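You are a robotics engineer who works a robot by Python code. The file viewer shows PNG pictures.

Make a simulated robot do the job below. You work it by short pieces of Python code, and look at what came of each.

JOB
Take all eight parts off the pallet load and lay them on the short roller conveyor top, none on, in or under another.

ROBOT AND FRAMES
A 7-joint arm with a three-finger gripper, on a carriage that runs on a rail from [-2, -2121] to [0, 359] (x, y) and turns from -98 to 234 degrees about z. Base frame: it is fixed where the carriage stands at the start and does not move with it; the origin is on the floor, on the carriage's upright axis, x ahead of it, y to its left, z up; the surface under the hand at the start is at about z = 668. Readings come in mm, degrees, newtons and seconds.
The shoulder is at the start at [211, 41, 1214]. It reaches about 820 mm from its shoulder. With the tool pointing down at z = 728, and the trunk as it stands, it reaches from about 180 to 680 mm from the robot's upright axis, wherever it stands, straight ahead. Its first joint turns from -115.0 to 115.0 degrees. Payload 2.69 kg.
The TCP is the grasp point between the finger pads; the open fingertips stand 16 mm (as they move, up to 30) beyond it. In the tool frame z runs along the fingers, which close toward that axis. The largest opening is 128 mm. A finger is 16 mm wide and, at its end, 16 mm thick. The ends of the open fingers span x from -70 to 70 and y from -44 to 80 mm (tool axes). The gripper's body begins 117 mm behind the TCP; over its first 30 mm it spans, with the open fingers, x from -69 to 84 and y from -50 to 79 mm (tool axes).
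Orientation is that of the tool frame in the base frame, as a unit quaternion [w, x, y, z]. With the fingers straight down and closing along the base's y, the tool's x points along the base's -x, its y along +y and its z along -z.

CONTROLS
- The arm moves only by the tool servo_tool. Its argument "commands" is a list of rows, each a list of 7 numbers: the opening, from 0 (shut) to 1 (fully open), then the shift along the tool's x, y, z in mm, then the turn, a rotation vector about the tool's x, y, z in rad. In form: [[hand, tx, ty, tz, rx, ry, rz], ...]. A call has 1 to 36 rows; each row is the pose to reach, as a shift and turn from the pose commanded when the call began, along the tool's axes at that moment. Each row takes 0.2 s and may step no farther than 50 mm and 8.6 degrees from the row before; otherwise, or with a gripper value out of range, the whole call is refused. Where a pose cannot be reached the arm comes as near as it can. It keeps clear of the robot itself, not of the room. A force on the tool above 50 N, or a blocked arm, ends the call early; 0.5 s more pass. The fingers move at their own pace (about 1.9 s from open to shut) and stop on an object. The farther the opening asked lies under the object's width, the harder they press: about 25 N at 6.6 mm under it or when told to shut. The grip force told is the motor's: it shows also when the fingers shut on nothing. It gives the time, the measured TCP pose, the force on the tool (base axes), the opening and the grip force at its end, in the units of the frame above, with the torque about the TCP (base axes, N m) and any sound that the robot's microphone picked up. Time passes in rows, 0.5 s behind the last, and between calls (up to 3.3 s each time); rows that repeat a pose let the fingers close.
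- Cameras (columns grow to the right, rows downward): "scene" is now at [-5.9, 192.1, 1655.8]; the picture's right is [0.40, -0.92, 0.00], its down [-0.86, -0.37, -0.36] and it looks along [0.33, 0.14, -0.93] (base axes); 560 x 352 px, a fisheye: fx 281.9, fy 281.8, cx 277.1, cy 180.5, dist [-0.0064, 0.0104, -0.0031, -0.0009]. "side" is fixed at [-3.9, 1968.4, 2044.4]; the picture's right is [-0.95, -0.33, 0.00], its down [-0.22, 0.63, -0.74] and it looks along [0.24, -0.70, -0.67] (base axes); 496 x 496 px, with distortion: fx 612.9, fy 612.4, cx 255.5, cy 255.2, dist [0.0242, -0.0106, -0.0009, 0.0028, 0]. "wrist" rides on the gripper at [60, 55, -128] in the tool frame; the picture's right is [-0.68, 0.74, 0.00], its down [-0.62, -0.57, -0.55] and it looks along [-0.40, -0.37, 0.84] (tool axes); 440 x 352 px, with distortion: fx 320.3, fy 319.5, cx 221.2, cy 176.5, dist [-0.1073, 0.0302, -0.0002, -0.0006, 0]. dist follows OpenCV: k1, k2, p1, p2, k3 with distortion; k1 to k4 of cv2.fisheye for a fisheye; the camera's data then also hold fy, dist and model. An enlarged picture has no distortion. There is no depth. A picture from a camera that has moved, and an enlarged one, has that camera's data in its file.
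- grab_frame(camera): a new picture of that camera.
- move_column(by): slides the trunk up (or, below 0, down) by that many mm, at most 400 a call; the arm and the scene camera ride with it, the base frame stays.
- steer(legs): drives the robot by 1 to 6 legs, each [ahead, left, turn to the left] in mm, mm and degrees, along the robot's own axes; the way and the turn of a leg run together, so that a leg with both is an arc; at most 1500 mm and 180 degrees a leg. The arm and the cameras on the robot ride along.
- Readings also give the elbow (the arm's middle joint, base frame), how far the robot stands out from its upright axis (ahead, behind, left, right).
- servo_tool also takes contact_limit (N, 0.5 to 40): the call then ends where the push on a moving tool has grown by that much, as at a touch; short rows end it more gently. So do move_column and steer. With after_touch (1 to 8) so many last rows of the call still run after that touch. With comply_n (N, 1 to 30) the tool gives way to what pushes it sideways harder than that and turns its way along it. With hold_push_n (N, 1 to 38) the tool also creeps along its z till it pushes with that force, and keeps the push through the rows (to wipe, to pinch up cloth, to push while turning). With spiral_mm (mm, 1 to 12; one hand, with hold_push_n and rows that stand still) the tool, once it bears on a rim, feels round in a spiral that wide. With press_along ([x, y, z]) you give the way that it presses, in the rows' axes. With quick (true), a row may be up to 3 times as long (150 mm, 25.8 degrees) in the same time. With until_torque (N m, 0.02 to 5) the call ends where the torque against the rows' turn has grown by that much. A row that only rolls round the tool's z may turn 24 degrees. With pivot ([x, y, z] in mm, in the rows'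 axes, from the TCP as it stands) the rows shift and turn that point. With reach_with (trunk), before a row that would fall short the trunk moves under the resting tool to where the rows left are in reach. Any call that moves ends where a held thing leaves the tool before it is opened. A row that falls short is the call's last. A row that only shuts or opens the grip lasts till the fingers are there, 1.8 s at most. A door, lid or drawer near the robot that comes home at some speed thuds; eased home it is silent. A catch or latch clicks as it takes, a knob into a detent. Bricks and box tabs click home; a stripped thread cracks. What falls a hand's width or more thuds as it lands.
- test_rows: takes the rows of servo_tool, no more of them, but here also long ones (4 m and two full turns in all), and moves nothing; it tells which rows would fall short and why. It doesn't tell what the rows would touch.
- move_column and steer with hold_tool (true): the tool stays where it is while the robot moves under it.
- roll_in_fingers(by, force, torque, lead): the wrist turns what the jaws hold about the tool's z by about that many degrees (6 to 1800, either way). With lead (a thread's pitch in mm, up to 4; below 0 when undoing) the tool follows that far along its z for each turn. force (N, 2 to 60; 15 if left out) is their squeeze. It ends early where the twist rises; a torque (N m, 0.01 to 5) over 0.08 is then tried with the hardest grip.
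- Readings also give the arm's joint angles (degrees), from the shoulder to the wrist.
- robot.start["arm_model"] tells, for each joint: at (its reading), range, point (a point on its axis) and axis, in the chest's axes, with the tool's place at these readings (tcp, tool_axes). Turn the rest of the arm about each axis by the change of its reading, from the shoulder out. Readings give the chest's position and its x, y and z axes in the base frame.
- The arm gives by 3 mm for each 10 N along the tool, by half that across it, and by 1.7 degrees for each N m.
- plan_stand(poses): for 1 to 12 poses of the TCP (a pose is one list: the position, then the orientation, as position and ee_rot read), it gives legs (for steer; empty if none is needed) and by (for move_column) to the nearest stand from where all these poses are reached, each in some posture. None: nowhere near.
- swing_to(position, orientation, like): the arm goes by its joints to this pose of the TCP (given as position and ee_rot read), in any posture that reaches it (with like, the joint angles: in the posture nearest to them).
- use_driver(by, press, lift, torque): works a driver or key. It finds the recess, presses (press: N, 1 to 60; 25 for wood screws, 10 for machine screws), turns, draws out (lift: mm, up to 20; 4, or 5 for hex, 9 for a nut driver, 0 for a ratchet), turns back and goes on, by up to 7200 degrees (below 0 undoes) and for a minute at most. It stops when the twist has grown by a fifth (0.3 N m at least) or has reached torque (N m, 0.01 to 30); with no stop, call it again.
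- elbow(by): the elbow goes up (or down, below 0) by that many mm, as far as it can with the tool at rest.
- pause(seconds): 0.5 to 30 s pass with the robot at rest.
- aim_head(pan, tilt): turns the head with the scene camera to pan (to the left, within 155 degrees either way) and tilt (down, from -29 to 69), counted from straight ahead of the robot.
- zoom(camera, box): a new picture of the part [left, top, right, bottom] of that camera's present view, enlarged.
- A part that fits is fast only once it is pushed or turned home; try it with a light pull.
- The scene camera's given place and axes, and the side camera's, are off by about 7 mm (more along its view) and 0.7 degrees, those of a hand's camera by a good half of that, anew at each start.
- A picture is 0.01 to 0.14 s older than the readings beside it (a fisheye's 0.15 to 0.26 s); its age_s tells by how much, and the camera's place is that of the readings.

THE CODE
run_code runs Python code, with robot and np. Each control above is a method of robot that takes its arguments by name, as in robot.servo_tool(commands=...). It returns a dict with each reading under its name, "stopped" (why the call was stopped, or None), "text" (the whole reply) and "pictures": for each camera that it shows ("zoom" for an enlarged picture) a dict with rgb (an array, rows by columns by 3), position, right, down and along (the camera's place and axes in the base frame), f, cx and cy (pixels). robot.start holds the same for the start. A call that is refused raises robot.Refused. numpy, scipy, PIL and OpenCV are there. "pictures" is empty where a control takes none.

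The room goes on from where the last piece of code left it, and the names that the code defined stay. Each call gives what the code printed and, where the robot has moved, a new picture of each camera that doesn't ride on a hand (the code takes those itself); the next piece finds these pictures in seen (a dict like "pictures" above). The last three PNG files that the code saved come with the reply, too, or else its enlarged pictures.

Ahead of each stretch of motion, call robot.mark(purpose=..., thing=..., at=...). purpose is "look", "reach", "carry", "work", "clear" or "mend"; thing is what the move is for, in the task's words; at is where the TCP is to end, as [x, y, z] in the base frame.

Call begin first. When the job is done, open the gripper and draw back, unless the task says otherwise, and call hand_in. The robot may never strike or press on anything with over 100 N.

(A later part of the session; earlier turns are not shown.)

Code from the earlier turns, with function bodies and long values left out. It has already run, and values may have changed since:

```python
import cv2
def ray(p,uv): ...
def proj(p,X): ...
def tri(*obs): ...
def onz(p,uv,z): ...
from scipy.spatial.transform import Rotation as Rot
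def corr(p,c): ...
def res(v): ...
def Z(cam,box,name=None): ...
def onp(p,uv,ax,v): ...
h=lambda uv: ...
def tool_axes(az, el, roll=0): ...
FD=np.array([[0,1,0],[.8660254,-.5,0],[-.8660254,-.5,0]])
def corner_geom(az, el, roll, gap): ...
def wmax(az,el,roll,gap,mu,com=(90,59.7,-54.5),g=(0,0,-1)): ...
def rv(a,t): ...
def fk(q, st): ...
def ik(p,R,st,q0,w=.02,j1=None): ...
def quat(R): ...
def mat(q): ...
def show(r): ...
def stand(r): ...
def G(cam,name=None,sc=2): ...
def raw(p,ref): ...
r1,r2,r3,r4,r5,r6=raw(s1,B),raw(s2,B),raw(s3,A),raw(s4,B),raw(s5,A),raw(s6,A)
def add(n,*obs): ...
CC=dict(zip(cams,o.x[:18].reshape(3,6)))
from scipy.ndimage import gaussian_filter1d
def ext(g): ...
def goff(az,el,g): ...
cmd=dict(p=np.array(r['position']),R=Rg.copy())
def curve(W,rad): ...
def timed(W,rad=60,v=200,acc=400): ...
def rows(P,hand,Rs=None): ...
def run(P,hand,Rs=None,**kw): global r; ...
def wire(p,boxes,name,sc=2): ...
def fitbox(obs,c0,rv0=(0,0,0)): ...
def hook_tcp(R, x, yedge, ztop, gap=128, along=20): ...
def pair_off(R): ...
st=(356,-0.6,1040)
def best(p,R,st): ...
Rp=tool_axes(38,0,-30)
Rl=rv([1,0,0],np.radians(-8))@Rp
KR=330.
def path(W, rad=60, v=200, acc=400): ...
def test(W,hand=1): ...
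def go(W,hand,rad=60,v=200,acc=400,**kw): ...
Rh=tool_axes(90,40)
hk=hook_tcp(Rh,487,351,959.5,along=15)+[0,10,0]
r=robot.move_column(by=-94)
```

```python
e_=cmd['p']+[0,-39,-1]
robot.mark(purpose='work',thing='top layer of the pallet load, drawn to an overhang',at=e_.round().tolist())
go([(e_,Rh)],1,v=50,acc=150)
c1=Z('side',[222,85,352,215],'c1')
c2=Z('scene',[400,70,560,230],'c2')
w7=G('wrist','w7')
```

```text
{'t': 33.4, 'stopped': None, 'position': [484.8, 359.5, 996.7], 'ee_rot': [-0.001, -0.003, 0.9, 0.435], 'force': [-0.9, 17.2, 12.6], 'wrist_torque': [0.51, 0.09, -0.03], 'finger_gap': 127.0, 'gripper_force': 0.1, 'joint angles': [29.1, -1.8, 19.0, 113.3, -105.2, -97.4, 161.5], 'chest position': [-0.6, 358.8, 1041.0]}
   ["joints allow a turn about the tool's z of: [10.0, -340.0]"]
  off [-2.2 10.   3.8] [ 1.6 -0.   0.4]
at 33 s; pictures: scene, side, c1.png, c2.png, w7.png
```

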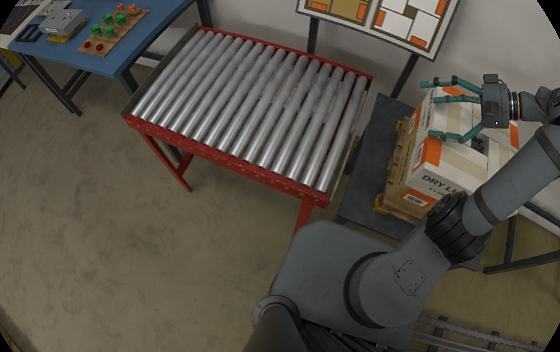

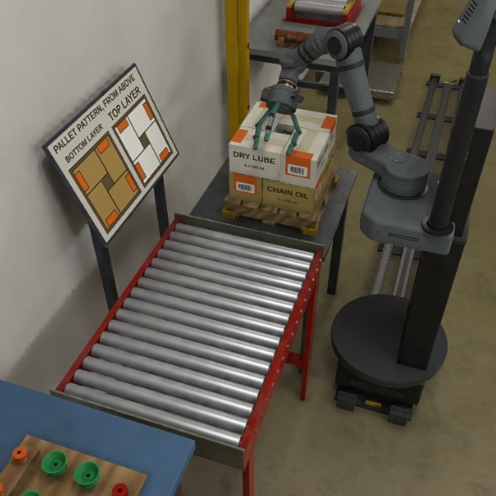

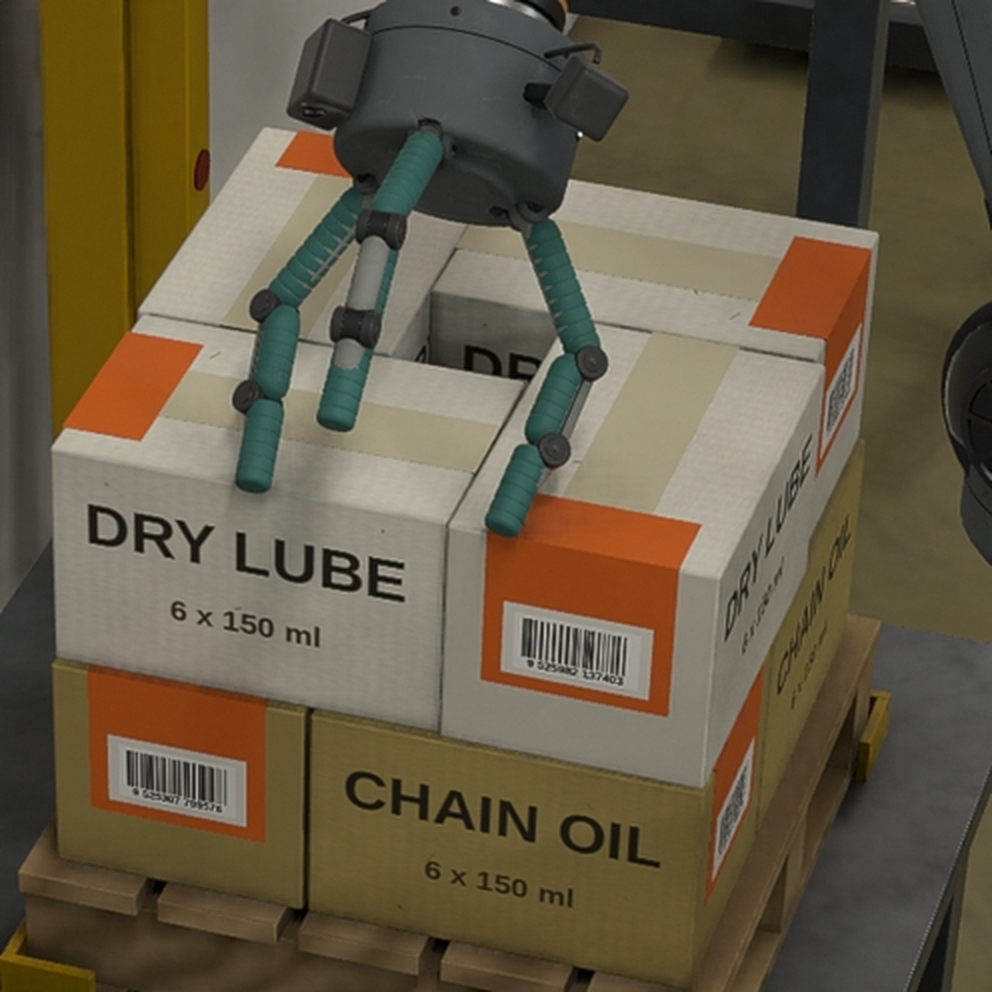

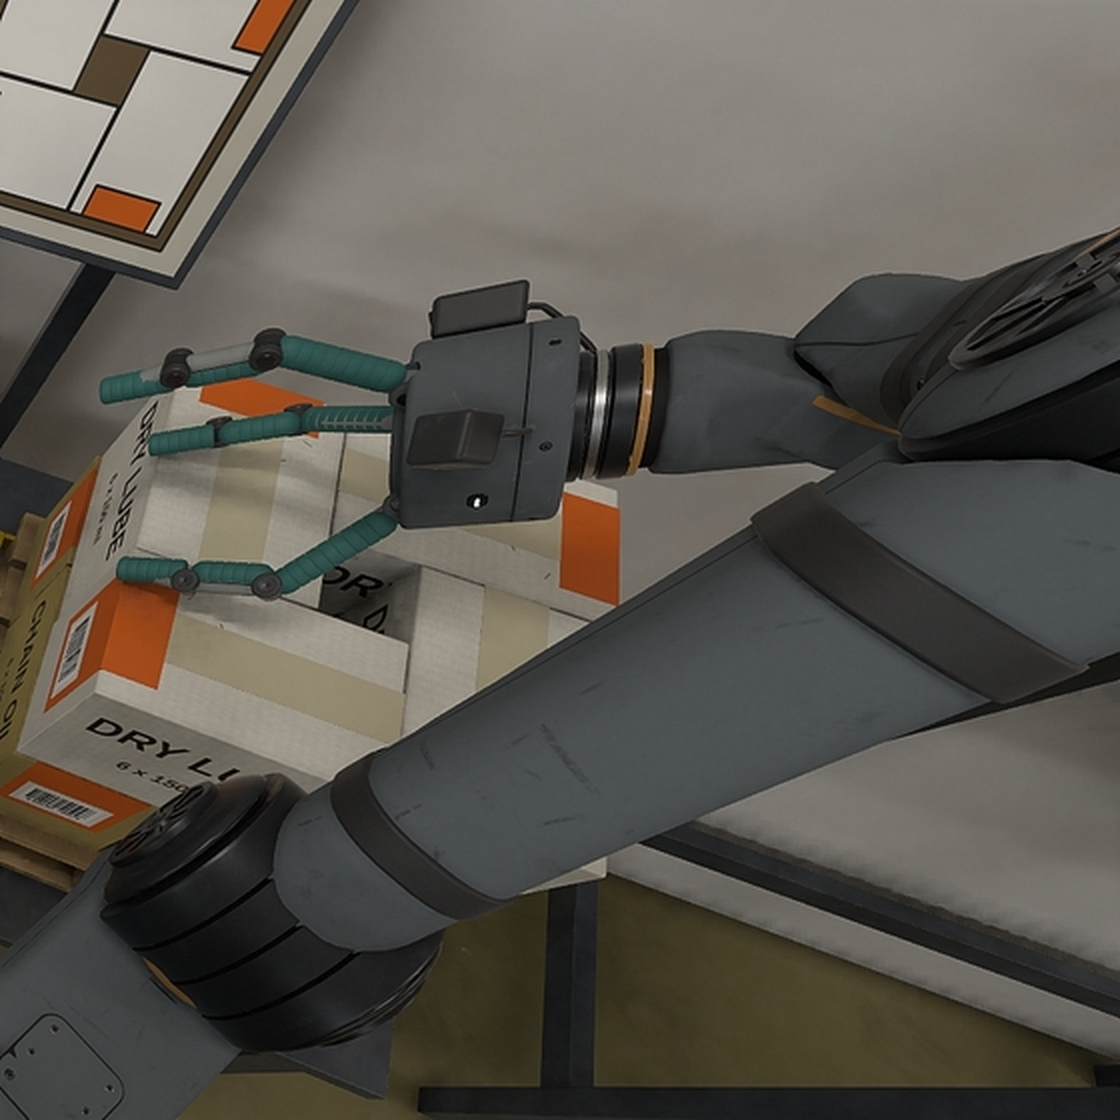

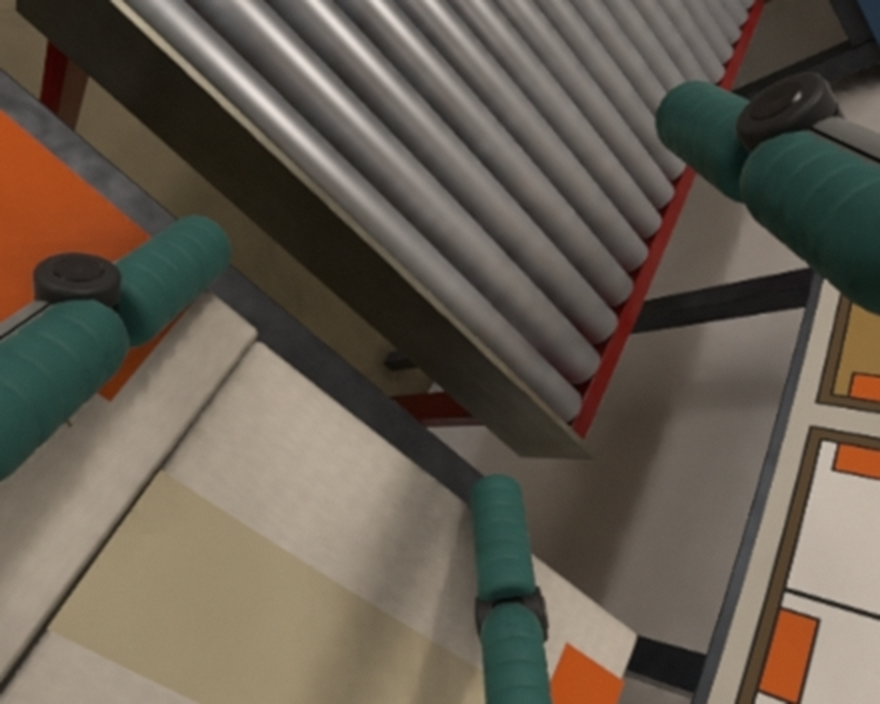

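```python
for n,uv in dict(T4pp=(52,449),T4mp=(447,527),T2mp=(719,580),T1mm=(877,232),T3pm=(265,127)).items(): print(n,onz(c1,h(uv),959.3))
for n,uv in dict(Bpp=(59,858),Bmp=(695,985)).items(): print(n,onz(c1,h(uv),741))
print(onz(corr(r1,CC['side']),h((129,744)),741),onz(corr(r2,CC['side']),h((523,822)),741))
```

```text
T4pp [635.2 346.6 959.3]
T4mp [455.5 350.5 959.3]
T2mp [336.4 352.5 959.3]
T1mm [339.3  49.1 959.3]
T3pm [639.1  45.5 959.3]
Bpp [637.1 350.  741. ]
Bmp [333.7 347.1 741. ]
[637.3 350.  741. ] [335.2 350.1 741. ]
at 33 s; pictures: none, as the robot has not moved
```

```python
for el in (55,52,49,46):
    Rh2=tool_axes(90,el);e_=hook_tcp(Rh2,487,322,959.5,along=24)
    t=test([(e_,Rh2),(e_+[0,-20,0],Rh2)]);print(el,e_,t)
    if 'every' in t: break
robot.mark(purpose='work',thing='top layer of the pallet load, drawn to an overhang',at=e_.round().tolist())
go([(e_,Rh2)],1,v=60,acc=150,contact_limit=15)
c1=Z('side',[222,85,352,215],'c1')
w7=G('wrist','w7')
```

```text
55 [487.         362.61082527 978.21338985] every row is in reach
{'t': 35.2, 'stopped': "stopped in row 6: the force on the tool changed by as much as was asked; the commanded pose now lies on the row's line, as far along as the tool got", 'position': [486.6, 353.0, 993.4], 'ee_rot': [0.002, 0.0, 0.93, 0.367], 'force': [0.2, 0.6, 6.0], 'wrist_torque': [-0.11, 0.06, 0.04], 'finger_gap': 128.8, 'gripper_force': 0.4, 'joint angles': [26.8, -2.4, 14.2, 112.9, -112.7, -92.0, 165.7], 'chest position': [0.7, 357.0, 1040.4]}
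   ["joints allow a turn about the tool's z of: [0.0, -350.0]", "stopped in row 6: the force on the tool changed by as much as was asked; the commanded pose now lies on the row's line, as far along as the tool got"]
at 35 s; pictures: scene, side, c1.png, w7.png
```

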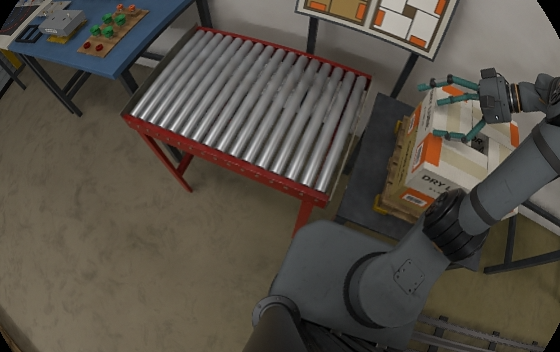

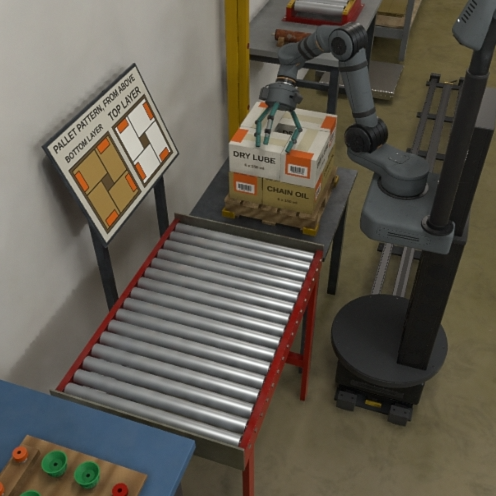

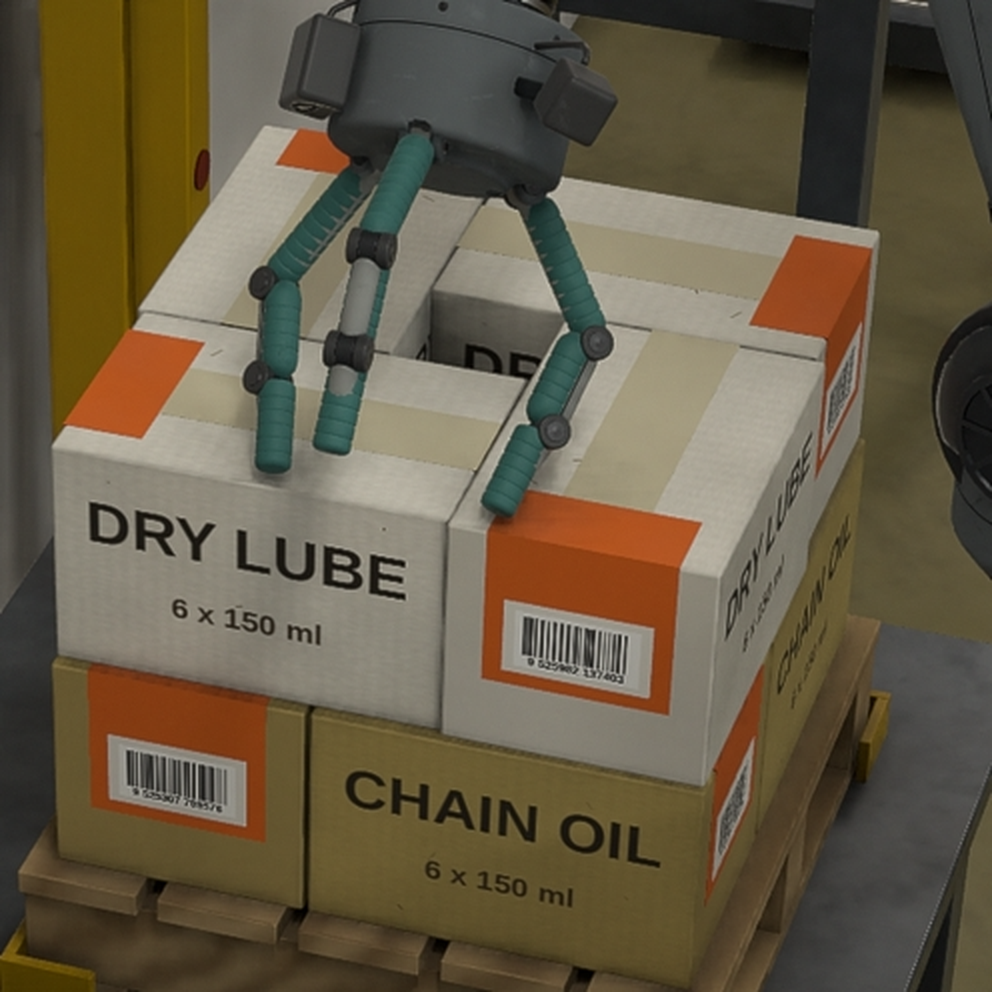

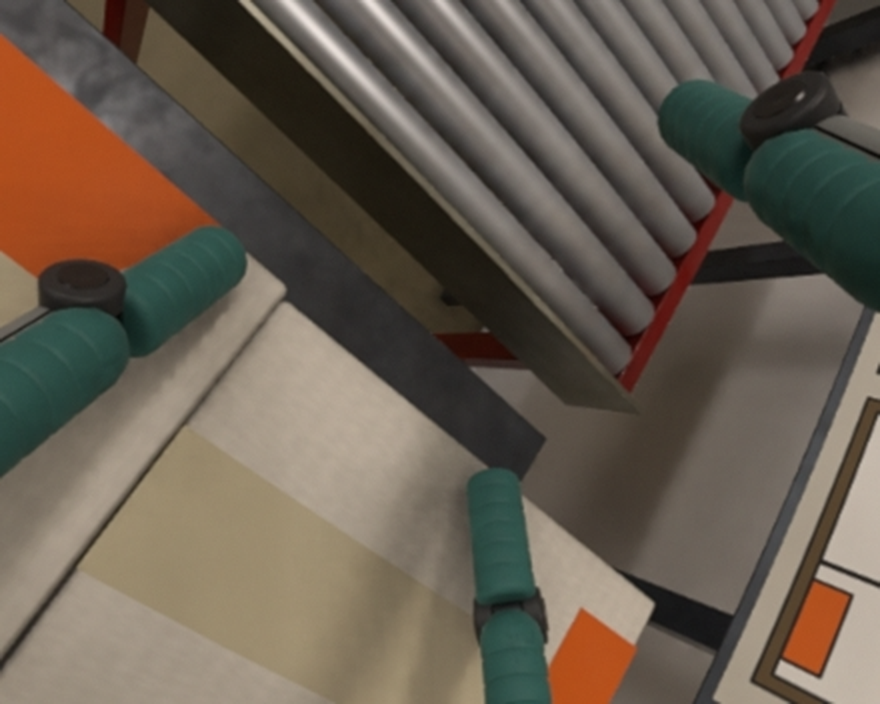

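```python
def bundle(R,x,yedge,ztop,along=22):
    z=R[:,2];n=np.cross([1,0,0],z);n/=np.linalg.norm(n)
    return np.array([x,yedge,ztop])+14*n-z*(24-along)
Rb_=tool_axes(72,52,-14)
a_=bundle(Rb_,562,347+12,959.5);e_=bundle(Rb_,562,321,959.5)
robot.mark(purpose='mend',thing='hook behind the far row of the top layer',at=a_.round().tolist())
go([(cmd['p']+[5,15,18],cmd['R']),(a_+[0,14,32],Rb_),(a_,Rb_)],0,rad=[15,25],v=90,acc=250)
c1=Z('side',[222,85,322,185],'c1')
```

```text
{'t': 37.6, 'stopped': None, 'position': [561.3, 369.5, 965.8], 'ee_rot': [0.086, 0.033, 0.946, 0.31], 'force': [0.2, -0.4, 0.2], 'wrist_torque': [0.06, 0.0, -0.04], 'finger_gap': 2.5, 'gripper_force': 24.6, 'joint angles': [20.7, -2.4, 16.2, 112.7, -115.7, -70.8, 159.6], 'chest position': [-0.5, 356.5, 1039.1]}
   ["joints allow a turn about the tool's z of: [10.0, -360.0]"]
  off [-0.3  0.4 -3.6] [-0.3  0.4  0.1]
at 38 s; pictures: scene, side, c1.png
```

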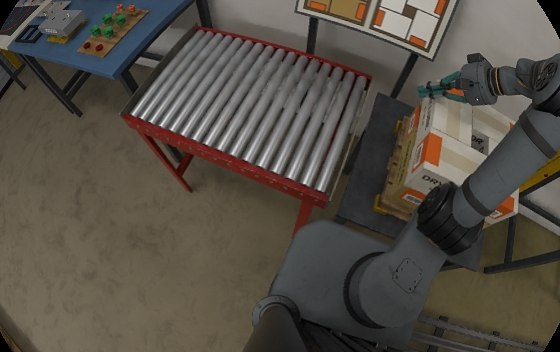

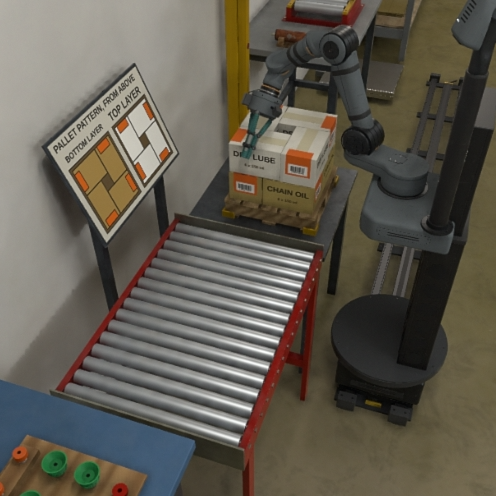

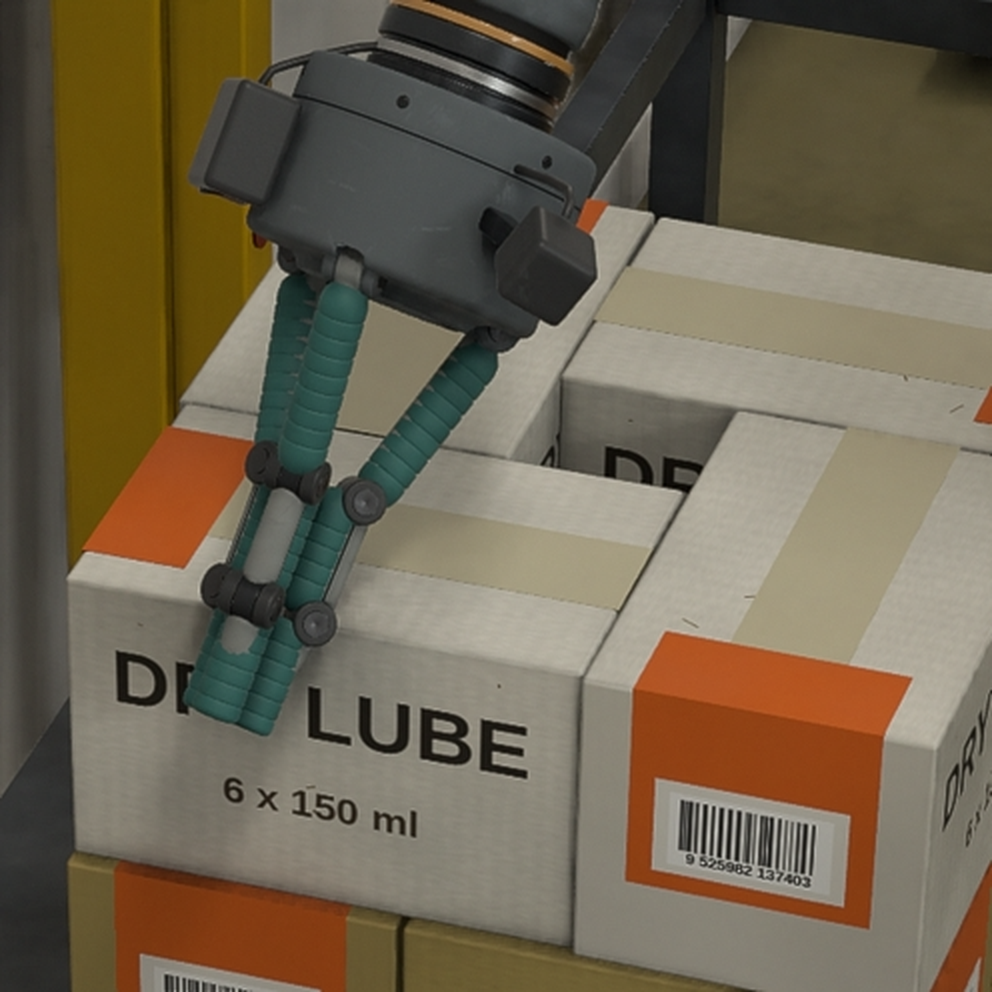

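```python
cmd['p']=cmd['p']+[0,0,-3]
robot.mark(purpose='work',thing='far row of the top layer, drawn to an overhang',at=e_.round().tolist())
go([(e_,Rb_)],0,v=50,acc=150)
c1=Z('side',[222,85,352,215],'c1')
```

```text
{'t': 39.3, 'stopped': None, 'position': [560.4, 333.6, 970.8], 'ee_rot': [0.088, 0.03, 0.945, 0.312], 'force': [0.7, 6.3, 4.4], 'wrist_torque': [0.03, -0.04, 0.07], 'finger_gap': 2.5, 'gripper_force': 24.5, 'joint angles': [24.0, -1.2, 18.0, 108.8, -115.9, -75.9, 159.7], 'chest position': [-0.5, 356.1, 1040.7]}
   ["joints allow a turn about the tool's z of: [10.0, -360.0]"]
  off [-1.2  2.5  1.4] [-0.1  0.1  0.4]
at 39 s; pictures: scene, side, c1.png
```

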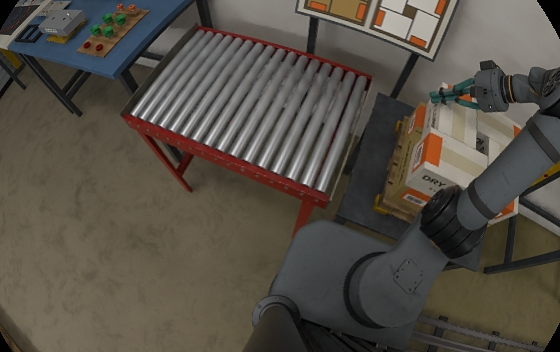

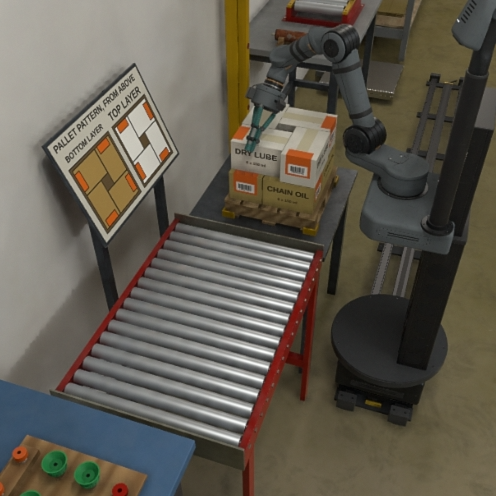

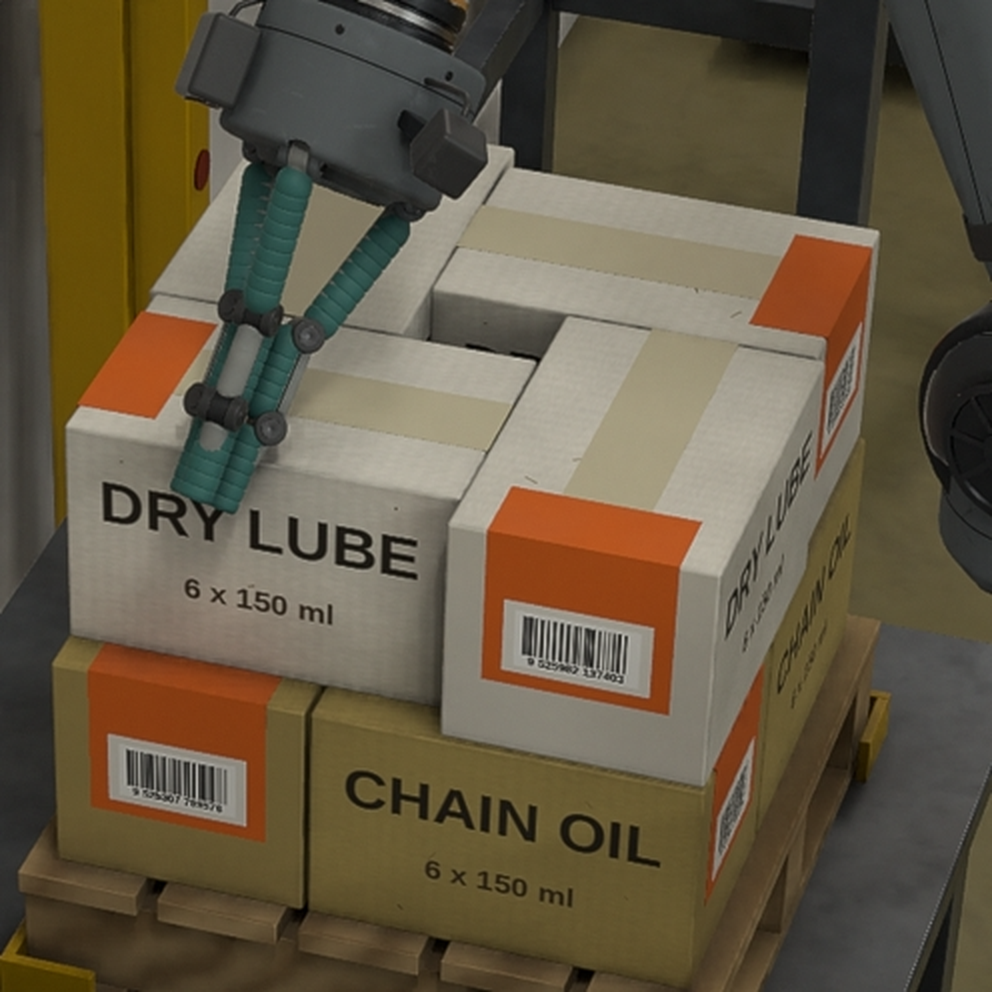

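```python
for n,uv in dict(T4pp=(68,425),T4mp=(458,502),T2mp=(719,578),T1mm=(879,231),T3mm=(512,149)).items(): print(n,onz(c1,h(uv),959.3))
y3=onz(c1,h((512,149)),959.3)[1];y4=(onz(c1,h((68,425)),959.3)[1]+onz(c1,h((458,502)),959.3)[1])/2
lag=y4-321;print('lag',lag,'T3 face',y3)
assert y3<28
e_=bundle(Rb_,412,325-lag,959.5)
robot.mark(purpose='work',thing='near row of the top layer, drawn to an overhang',at=e_.round().tolist())
go([(bundle(Rb_,520,372,962),Rb_),(bundle(Rb_,412,372,960),Rb_),(e_,Rb_)],0,rad=[25,14],v=110,acc=200)
c1=Z('side',[222,85,352,215],'c1')
```

```text
T4pp [635.5 326.2 959.3]
T4mp [456.7 330.4 959.3]
T2mp [336.8 351.1 959.3]
T1mm [338.6  47.9 959.3]
T3mm [521.2  28.1 959.3]
lag 7.2999999999999545 T3 face 28.1
Traceback (most recent call last):
  File "code29", line 5, in <module>
    assert y3<28
           ^^^^^
AssertionError
at 39 s; pictures: none, as the robot has not moved
```

```python
e_=bundle(Rb_,412,325-lag,959.5)
robot.mark(purpose='work',thing='near row of the top layer, drawn to an overhang',at=e_.round().tolist())
P0=[cmd['p']+[0,-2,0],cmd['p']+[0,-4.5,0]]
keep=cmd['p'].copy();cmd['p']=P0[-1]
P,Rs=path([(bundle(Rb_,510,372,962),Rb_),(bundle(Rb_,412,372,960),Rb_),(e_,Rb_)],rad=[25,14],v=110,acc=200);cmd['p']=keep
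run(np.r_[P0,P],0,[Rb_]*2+Rs)
c1=Z('side',[222,85,352,215],'c1')
```

```text
{'t': 42.8, 'stopped': None, 'position': [409.4, 331.9, 972.3], 'ee_rot': [0.085, 0.031, 0.945, 0.313], 'force': [-0.4, 10.8, 5.1], 'wrist_torque': [0.08, -0.02, -0.01], 'finger_gap': 2.5, 'gripper_force': 24.5, 'joint angles': [32.8, 0.4, -5.6, 139.7, -117.6, -76.0, 148.0], 'chest position': [-0.5, 358.2, 1040.8]}
   ["joints allow a turn about the tool's z of: [20.0, -330.0]"]
  off [-2.2  4.1  2.9] [0.  0.4 0.4]
at 43 s; pictures: scene, side, c1.png
```

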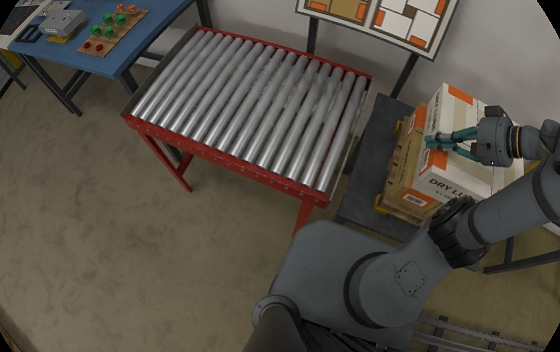

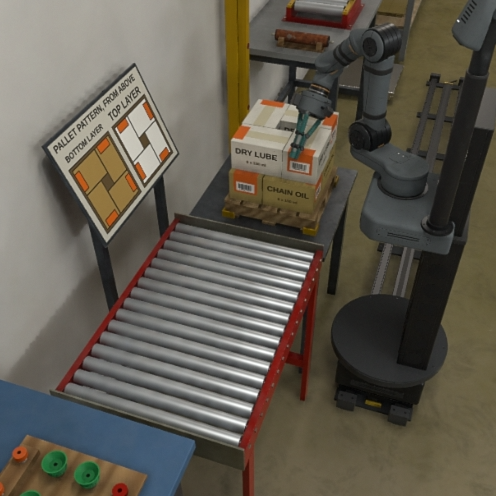

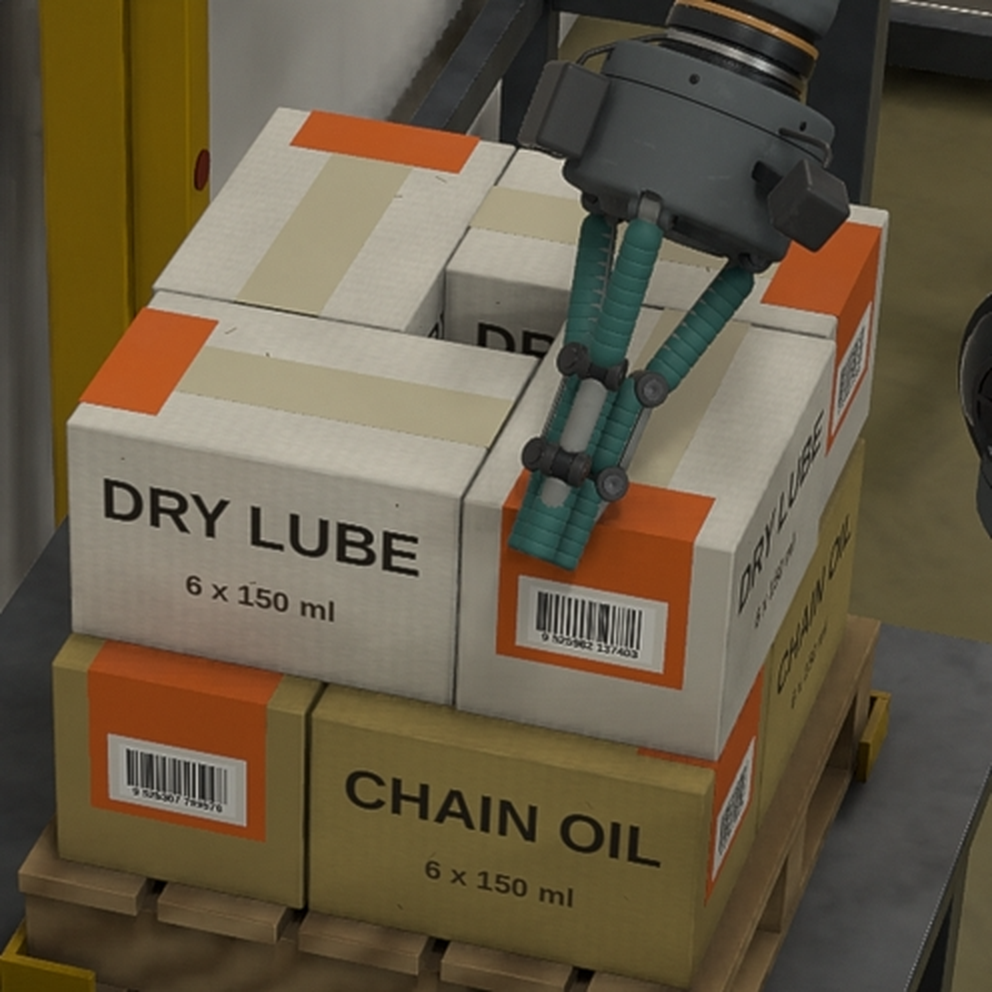

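```python
def boxfrom(p,uvs,z,dim):
    # uvs: dict corner code ('--','+-','-+','++') -> pixel (2x); returns (corner, dim, R)
    L=np.array([[dim[0]*(k[0]=='+'),dim[1]*(k[1]=='+')] for k in uvs],float);X=np.array([onz(p,h(uv),z)[:2] for uv in uvs.values()])
    a,b=L-L.mean(0),X-X.mean(0);t=np.arctan2((a[:,0]*b[:,1]-a[:,1]*b[:,0]).sum(),(a*b).sum());R=rv([0,0,1],t)
    c=np.r_[X.mean(0)-R[:2,:2]@L.mean(0),z];print(c.round(1),'yaw',np.degrees(t).round(1),'res',np.abs(L@R[:2,:2].T+c[:2]-X).max().round(1));return (c,dim,R)
BX,BY=(179.5,119.5,109),(119.5,179.5,109);I3=np.eye(3)
WB={}
WB['T4']=boxfrom(c1,{'++':(68,423),'-+':(459,499),'--':(535,357),'+-':(153,291)},959.3,BX)
WB['T3']=boxfrom(c1,{'++':(152,289),'--':(515,145),'+-':(277,108),'-+':(403,333)},959.3,BY)
WB['T2']=boxfrom(c1,{'++':(465,498),'-+':(734,552),'--':(833,341)},959.3,BY)
WB['T1']=boxfrom(c1,{'--':(888,212),'+-':(518,149),'++':(445,269)},959.3,BX)
WB['B1']=(np.array([335,48.5,850.]),BY,I3);WB['B2']=(np.array([335,230,850.]),BX,I3);WB['B3']=(np.array([457,48.5,850.]),BX,I3);WB['B4']=(np.array([517,170,850.]),BY,I3)
FIX=dict(pallet=(np.array([320,33,741.]),(332,332,75),I3),table=(np.array([256,-71,666.]),(523,540,30),I3),conv=(np.array([259,510,738.]),(520,760,70),I3),plate0=(np.array([259,506,757.]),(520,6,95),I3),plate1=(np.array([259,1264,757.]),(520,6,95),I3),sign=(np.array([822,325,1250.]),(150,525,385),I3))
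def handpts(g):
    rr=g/2+8;e=ext(g)+8;S=[]
    for d in FD:
        S+=[np.r_[d*rr+[0,0,e-k],8] for k in (6,15,25,45,55,65)]+[np.r_[d*(rr+7.5)+[0,0,e-k],12] for k in (35,77)]
        S+=[np.r_[d*(rr+(40-rr)*t)+[0,0,(e-77)*(1-t)-117*t],10] for t in (.33,.66,1)]
    S+=[[42*np.cos(a),42*np.sin(a),z,12] for a in np.arange(12)*np.pi/6 for z in (-128,-150,-172)]
    S+=[[60,55,-135,24],[-58,0,-135,18],[-58,0,-160,18],[0,0,-215,42],[0,0,-280,60]]
    return np.array(S,float)
def sdf(X,b):
    c,d,R=b;d=np.array(d,float);q=np.abs((X-c)@R-d*[.5,.5,-.5])-d/2
    return np.linalg.norm(np.maximum(q,0),axis=1)+np.minimum(q.max(1),0)
def clear(P,Rs,g=128,skip=(),held=None):
    g=np.broadcast_to(g,len(P));out={}
    for i,(p,R) in enumerate(zip(P,Rs)):
        S=handpts(g[i])
        if held is not None: S=np.r_[S,np.c_[held,np.zeros(len(held))]]
        X=p+S[:,:3]@R.T
        for n,b in {**WB,**FIX}.items():
            if n in skip: continue
            out.setdefault(n,[]).append((sdf(X,b)-S[:,3]).min())
    M=np.array(list(out.values()));N=list(out)
    print(' '.join(f'{N[M[:,i].argmin()]}:{M[:,i].min():.0f}' for i in range(len(P))));return M.min(0)
CT=FD[0]*72.05+[0,0,13.5]+8*(FD[1]-FD[0])/np.sqrt(3)
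def pinch(b,az,th,d,dz,dx=0):
    c,dim,Rb=b;R=Rb@rv([1,0,0],np.radians(-th))@tool_axes(az,0,-30)
    return c+Rb@np.array([dim[0]/2+8+dx,d,dz])-R@CT,R
for az in (25,30,35):
    Wp=[(cmd['p']+[12,8,45],cmd['R']),pinch(WB['T1'],az+20,45,150,135,20),pinch(WB['T1'],az,22,-5,75),pinch(WB['T1'],az,14,10,5)]
    print(az,test(Wp+[pinch(WB['T1'],az,0,10,0)]))
az=30;Wp=[(cmd['p']+[12,8,45],cmd['R']),pinch(WB['T1'],az+20,45,150,135,20),pinch(WB['T1'],az,22,-5,75),pinch(WB['T1'],az,14,10,5)]
P,Rs=path(Wp,rad=[35,90,60]);clear(P,Rs,np.clip((np.arange(len(P))-2)*14,2,128));
```

```text
[457.7 206.7 959.3] yaw -0.0 res 1.8
[520.7  25.2 959.3] yaw 0.2 res 1.3
[334.9 149.5 959.3] yaw -0.4 res 1.7
[338.5  28.9 959.3] yaw -0.7 res 0.8
25 every row is in reach
30 every row is in reach
35 every row is in reach
T2:-1 T2:15 T2:30 T2:33 T2:34 T2:36 T2:38 T2:40 T2:42 T1:43 T1:39 T1:30 T1:18 T1:5 T1:-3 T1:15 T1:28 T1:30 T1:22 T1:11 T1:5
at 43 s; pictures: scene, side
```

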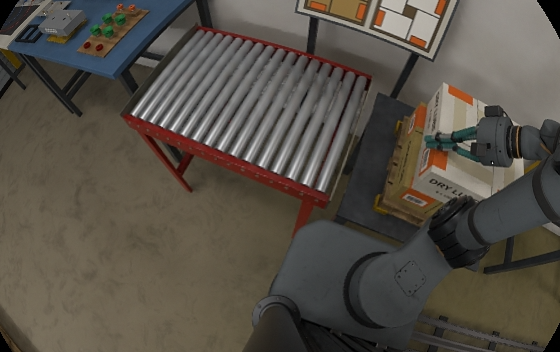

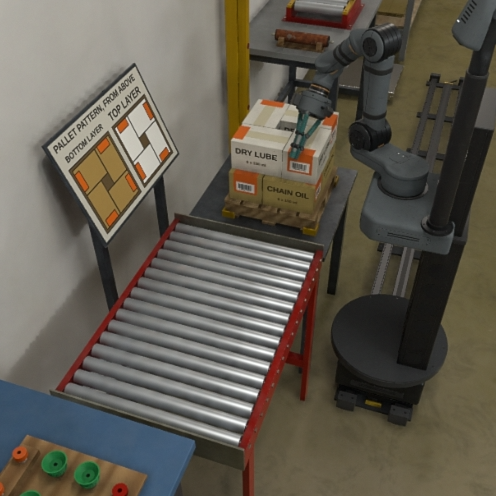

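```python
Wp=[(cmd['p']+[12,10,45],cmd['R']),pinch(WB['T1'],az+20,45,150,135,20),pinch(WB['T1'],az,32,15,112),pinch(WB['T1'],az,13,10,5)]
P,Rs=path(Wp,rad=[35,90,60]);m=clear(P,Rs,np.clip((np.arange(len(P))-2)*14,2,128));assert m[2:-2].min()>14
robot.mark(purpose='reach',thing='first top part',at=pinch(WB['T1'],az,0,10,0)[0].round().tolist())
go(Wp,lambda P:np.where(np.arange(len(P))<2,0,1.),rad=[35,90,60])
w8=corr(G('wrist'),CC['wrist']);wire(w8,[WB['T1'],WB['B1']],'w8')
c1=Z('side',[270,70,370,170],'c1')
```

```text
T2:-0 T2:17 T2:31 T2:33 T2:35 T2:37 T2:39 T2:41 T2:44 T1:44 T1:41 T1:34 T1:27 T1:20 T1:26 T1:31 T1:30 T1:23 T1:16 T1:11 T1:5
{'t': 47.4, 'stopped': None, 'position': [442.2, -12.2, 921.3], 'ee_rot': [0.52, 0.126, 0.736, 0.415], 'force': [-0.6, -0.4, 0.3], 'wrist_torque': [-0.01, -0.03, -0.01], 'finger_gap': 127.0, 'gripper_force': 0.0, 'joint angles': [69.1, 8.7, 57.6, 104.4, -72.9, -107.5, 100.0], 'chest position': [-0.6, 355.8, 1041.0]}
   ["joints allow a turn about the tool's z of: [70.0, -360.0]"]
  off [ 0.1 -0.7  1.5] [-0.4 -0.1  0.2]
at 47 s; pictures: scene, side, w8.png, c1.png
```

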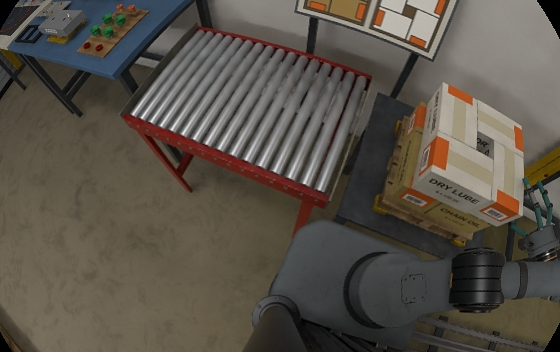

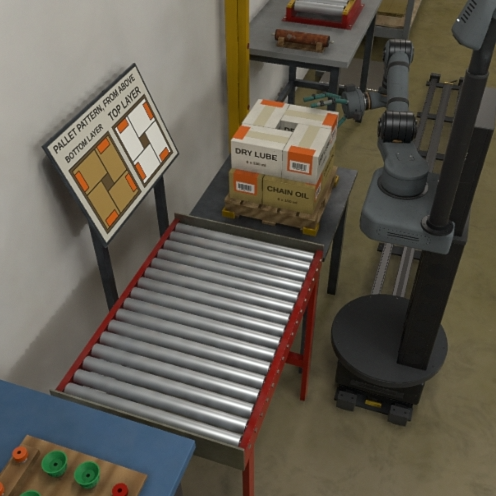

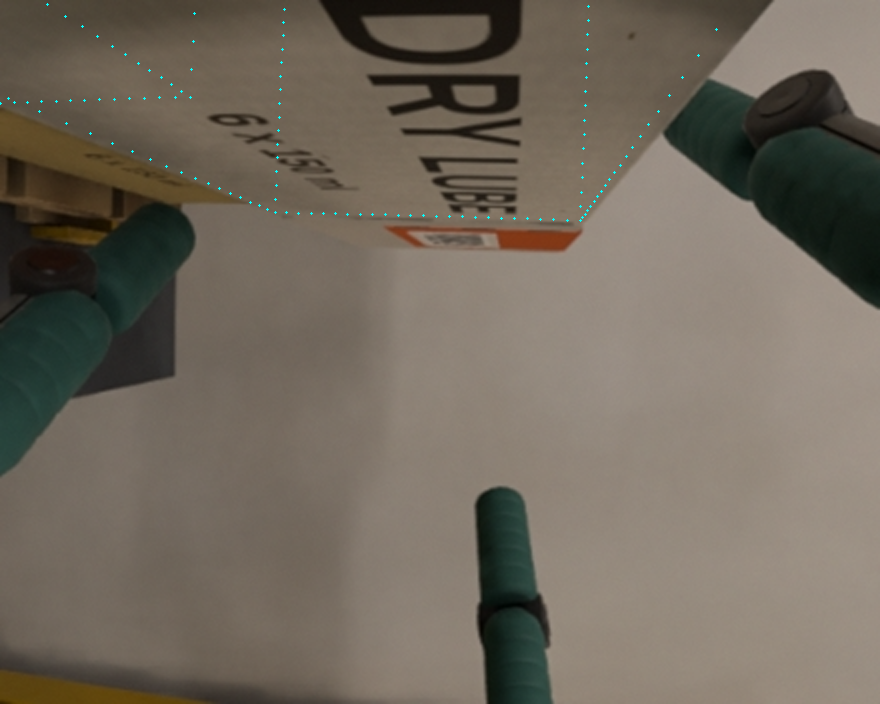

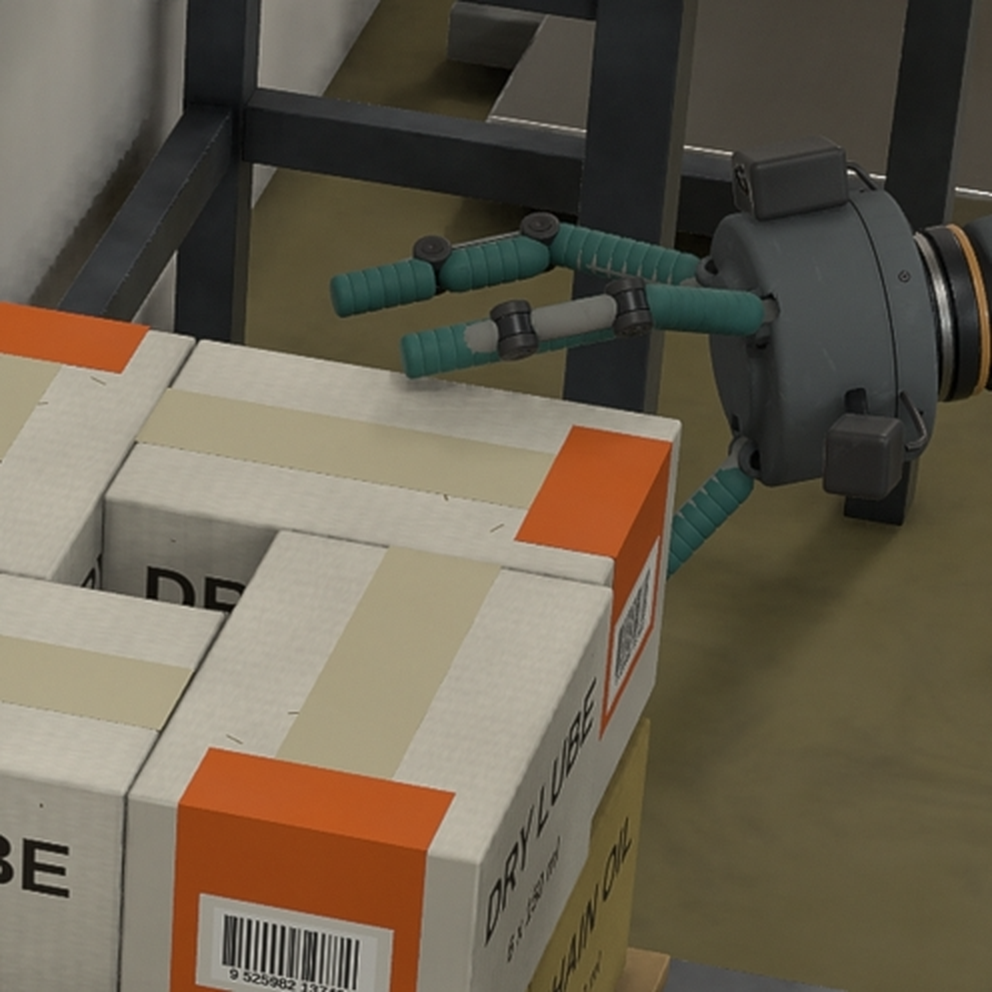

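```python
def edgepts(p,b,dzs,xs,win=14,sc=1):
    # finds the strongest edge near the model's long edges of the -y face
    im=cv2.GaussianBlur(p['rgb'].astype(np.float32),(0,0),.8);out=[]
    from scipy.ndimage import map_coordinates
    for dz in dzs:
        for x in xs:
            u=proj(p,[b[0]+b[2]@[x,0,dz],b[0]+b[2]@[x+2,0,dz]]);t=u[1]-u[0];t/=np.linalg.norm(t);n=np.array([-t[1],t[0]])
            k=np.arange(-win,win+.01,.25);U=u[0]+k[:,None]*n
            if U.min()<1 or U[:,0].max()>im.shape[1]-2 or U[:,1].max()>im.shape[0]-2: continue
            V=np.stack([map_coordinates(im[...,c],U[:,::-1].T,order=1) for c in range(3)],1)
            g=np.linalg.norm(gaussian_filter1d(V,2,axis=0,order=1),axis=1);out.append((dz,x,U[g.argmax()],k[g.argmax()]))
    return out
for uv in [(772,0),(665,125),(584,221)]: print('top',[onp(w8,h(uv),1,y) for y in (26,28)])
for uv in [(0,103),(150,163),(283,216)]: print('bot',[onp(w8,h(uv),1,y) for y in (26,28)])
Rm=mat(r['ee_rot']);print('upper crest',np.array(r['position'])+Rm@CT,'cam',w8['position'])
zz=Z('wrist',[0,0,200,160],'zz');zy=Z('wrist',[250,0,440,152],'zy')
```

```text
top [array([355.7,  26. , 960.8]), array([359.8,  28. , 962.4])]
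top [array([398.6,  26. , 960.5]), array([405.5,  28. , 962.1])]
top [array([513.3,  26. , 960.2]), array([527.7,  28. , 961.7])]
bot [array([386.3,  26. , 852.8]), array([392.4,  28. , 847.3])]
bot [array([432.6,  26. , 852.3]), array([441.7,  28. , 846.8])]
bot [array([521.8,  26. , 852.2]), array([536.8,  28. , 846.6])]
upper crest [436.20757292  37.37203787 965.41124905] cam [293.07281926  -4.57576658 937.35553748]
at 47 s; pictures: zz.png, zy.png
```

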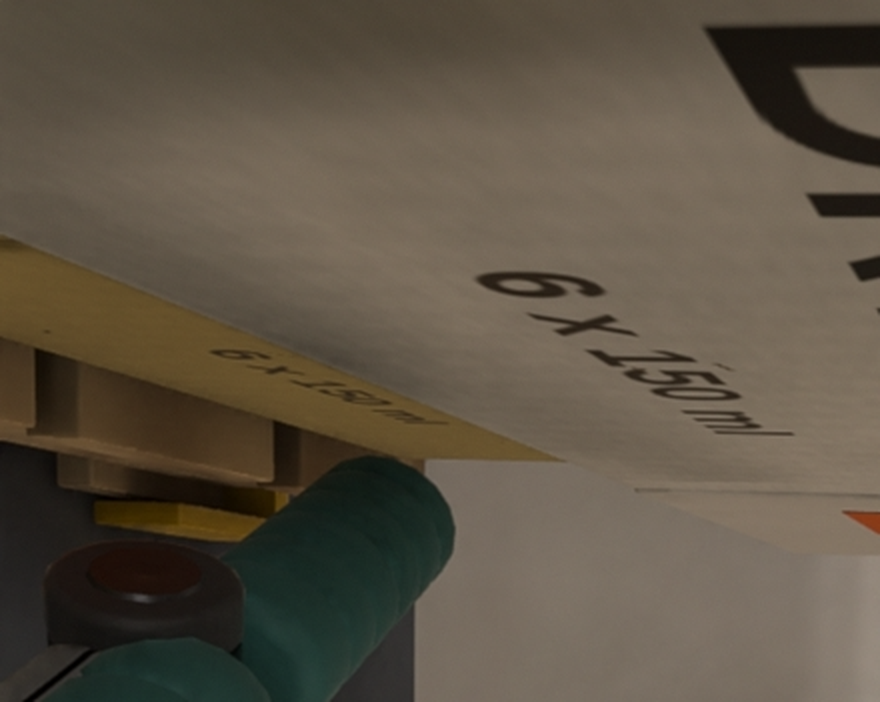

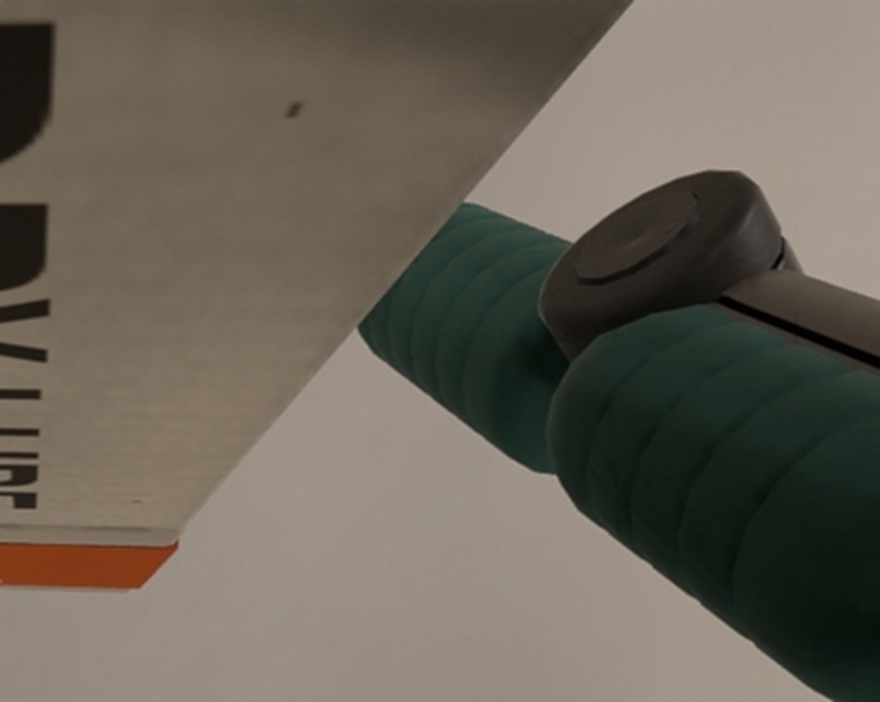

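```python
WB['T1']=(np.array([338.5,26.2,961]),BX,I3)
for n in ('T2','T3','T4'): WB[n][0][2]=961;WB[n][0][1]-=1
for n in ('B1','B2','B3','B4'): WB[n][0][2]=852
W=[pinch(WB['T1'],az,th,10,dz) for th,dz in [(12.5,1),(11.5,-2.5),(10,-3),(8,-3),(6,-3),(4,-3),(2,-2.5),(0,-2)]]
run([p for p,_ in W],1,[R for _,R in W])
w8=corr(G('wrist'),CC['wrist']);wire(w8,[WB['T1']],'w8')
c1=Z('side',[270,70,370,170]);wire(c1,[WB['T1']],'c1')
c2=Z('scene',[460,160,560,260],'c2')
```

```text
{'t': 49.3, 'stopped': None, 'position': [442.8, -5.4, 908.3], 'ee_rot': [0.502, 0.174, 0.693, 0.488], 'force': [1.4, -4.2, -7.0], 'wrist_torque': [-0.94, -0.12, -0.01], 'finger_gap': 128.5, 'gripper_force': 1.7, 'joint angles': [69.6, 7.5, 65.0, 101.0, -69.0, -113.5, 109.0], 'chest position': [0.9, 354.9, 1041.0]}
   ["joints allow a turn about the tool's z of: [60.0, -360.0]"]
  off [ 0.2 -3.7  3.7] [-2.1  0.2  0.1]
at 49 s; pictures: scene, side, w8.png, c1.png, c2.png
```

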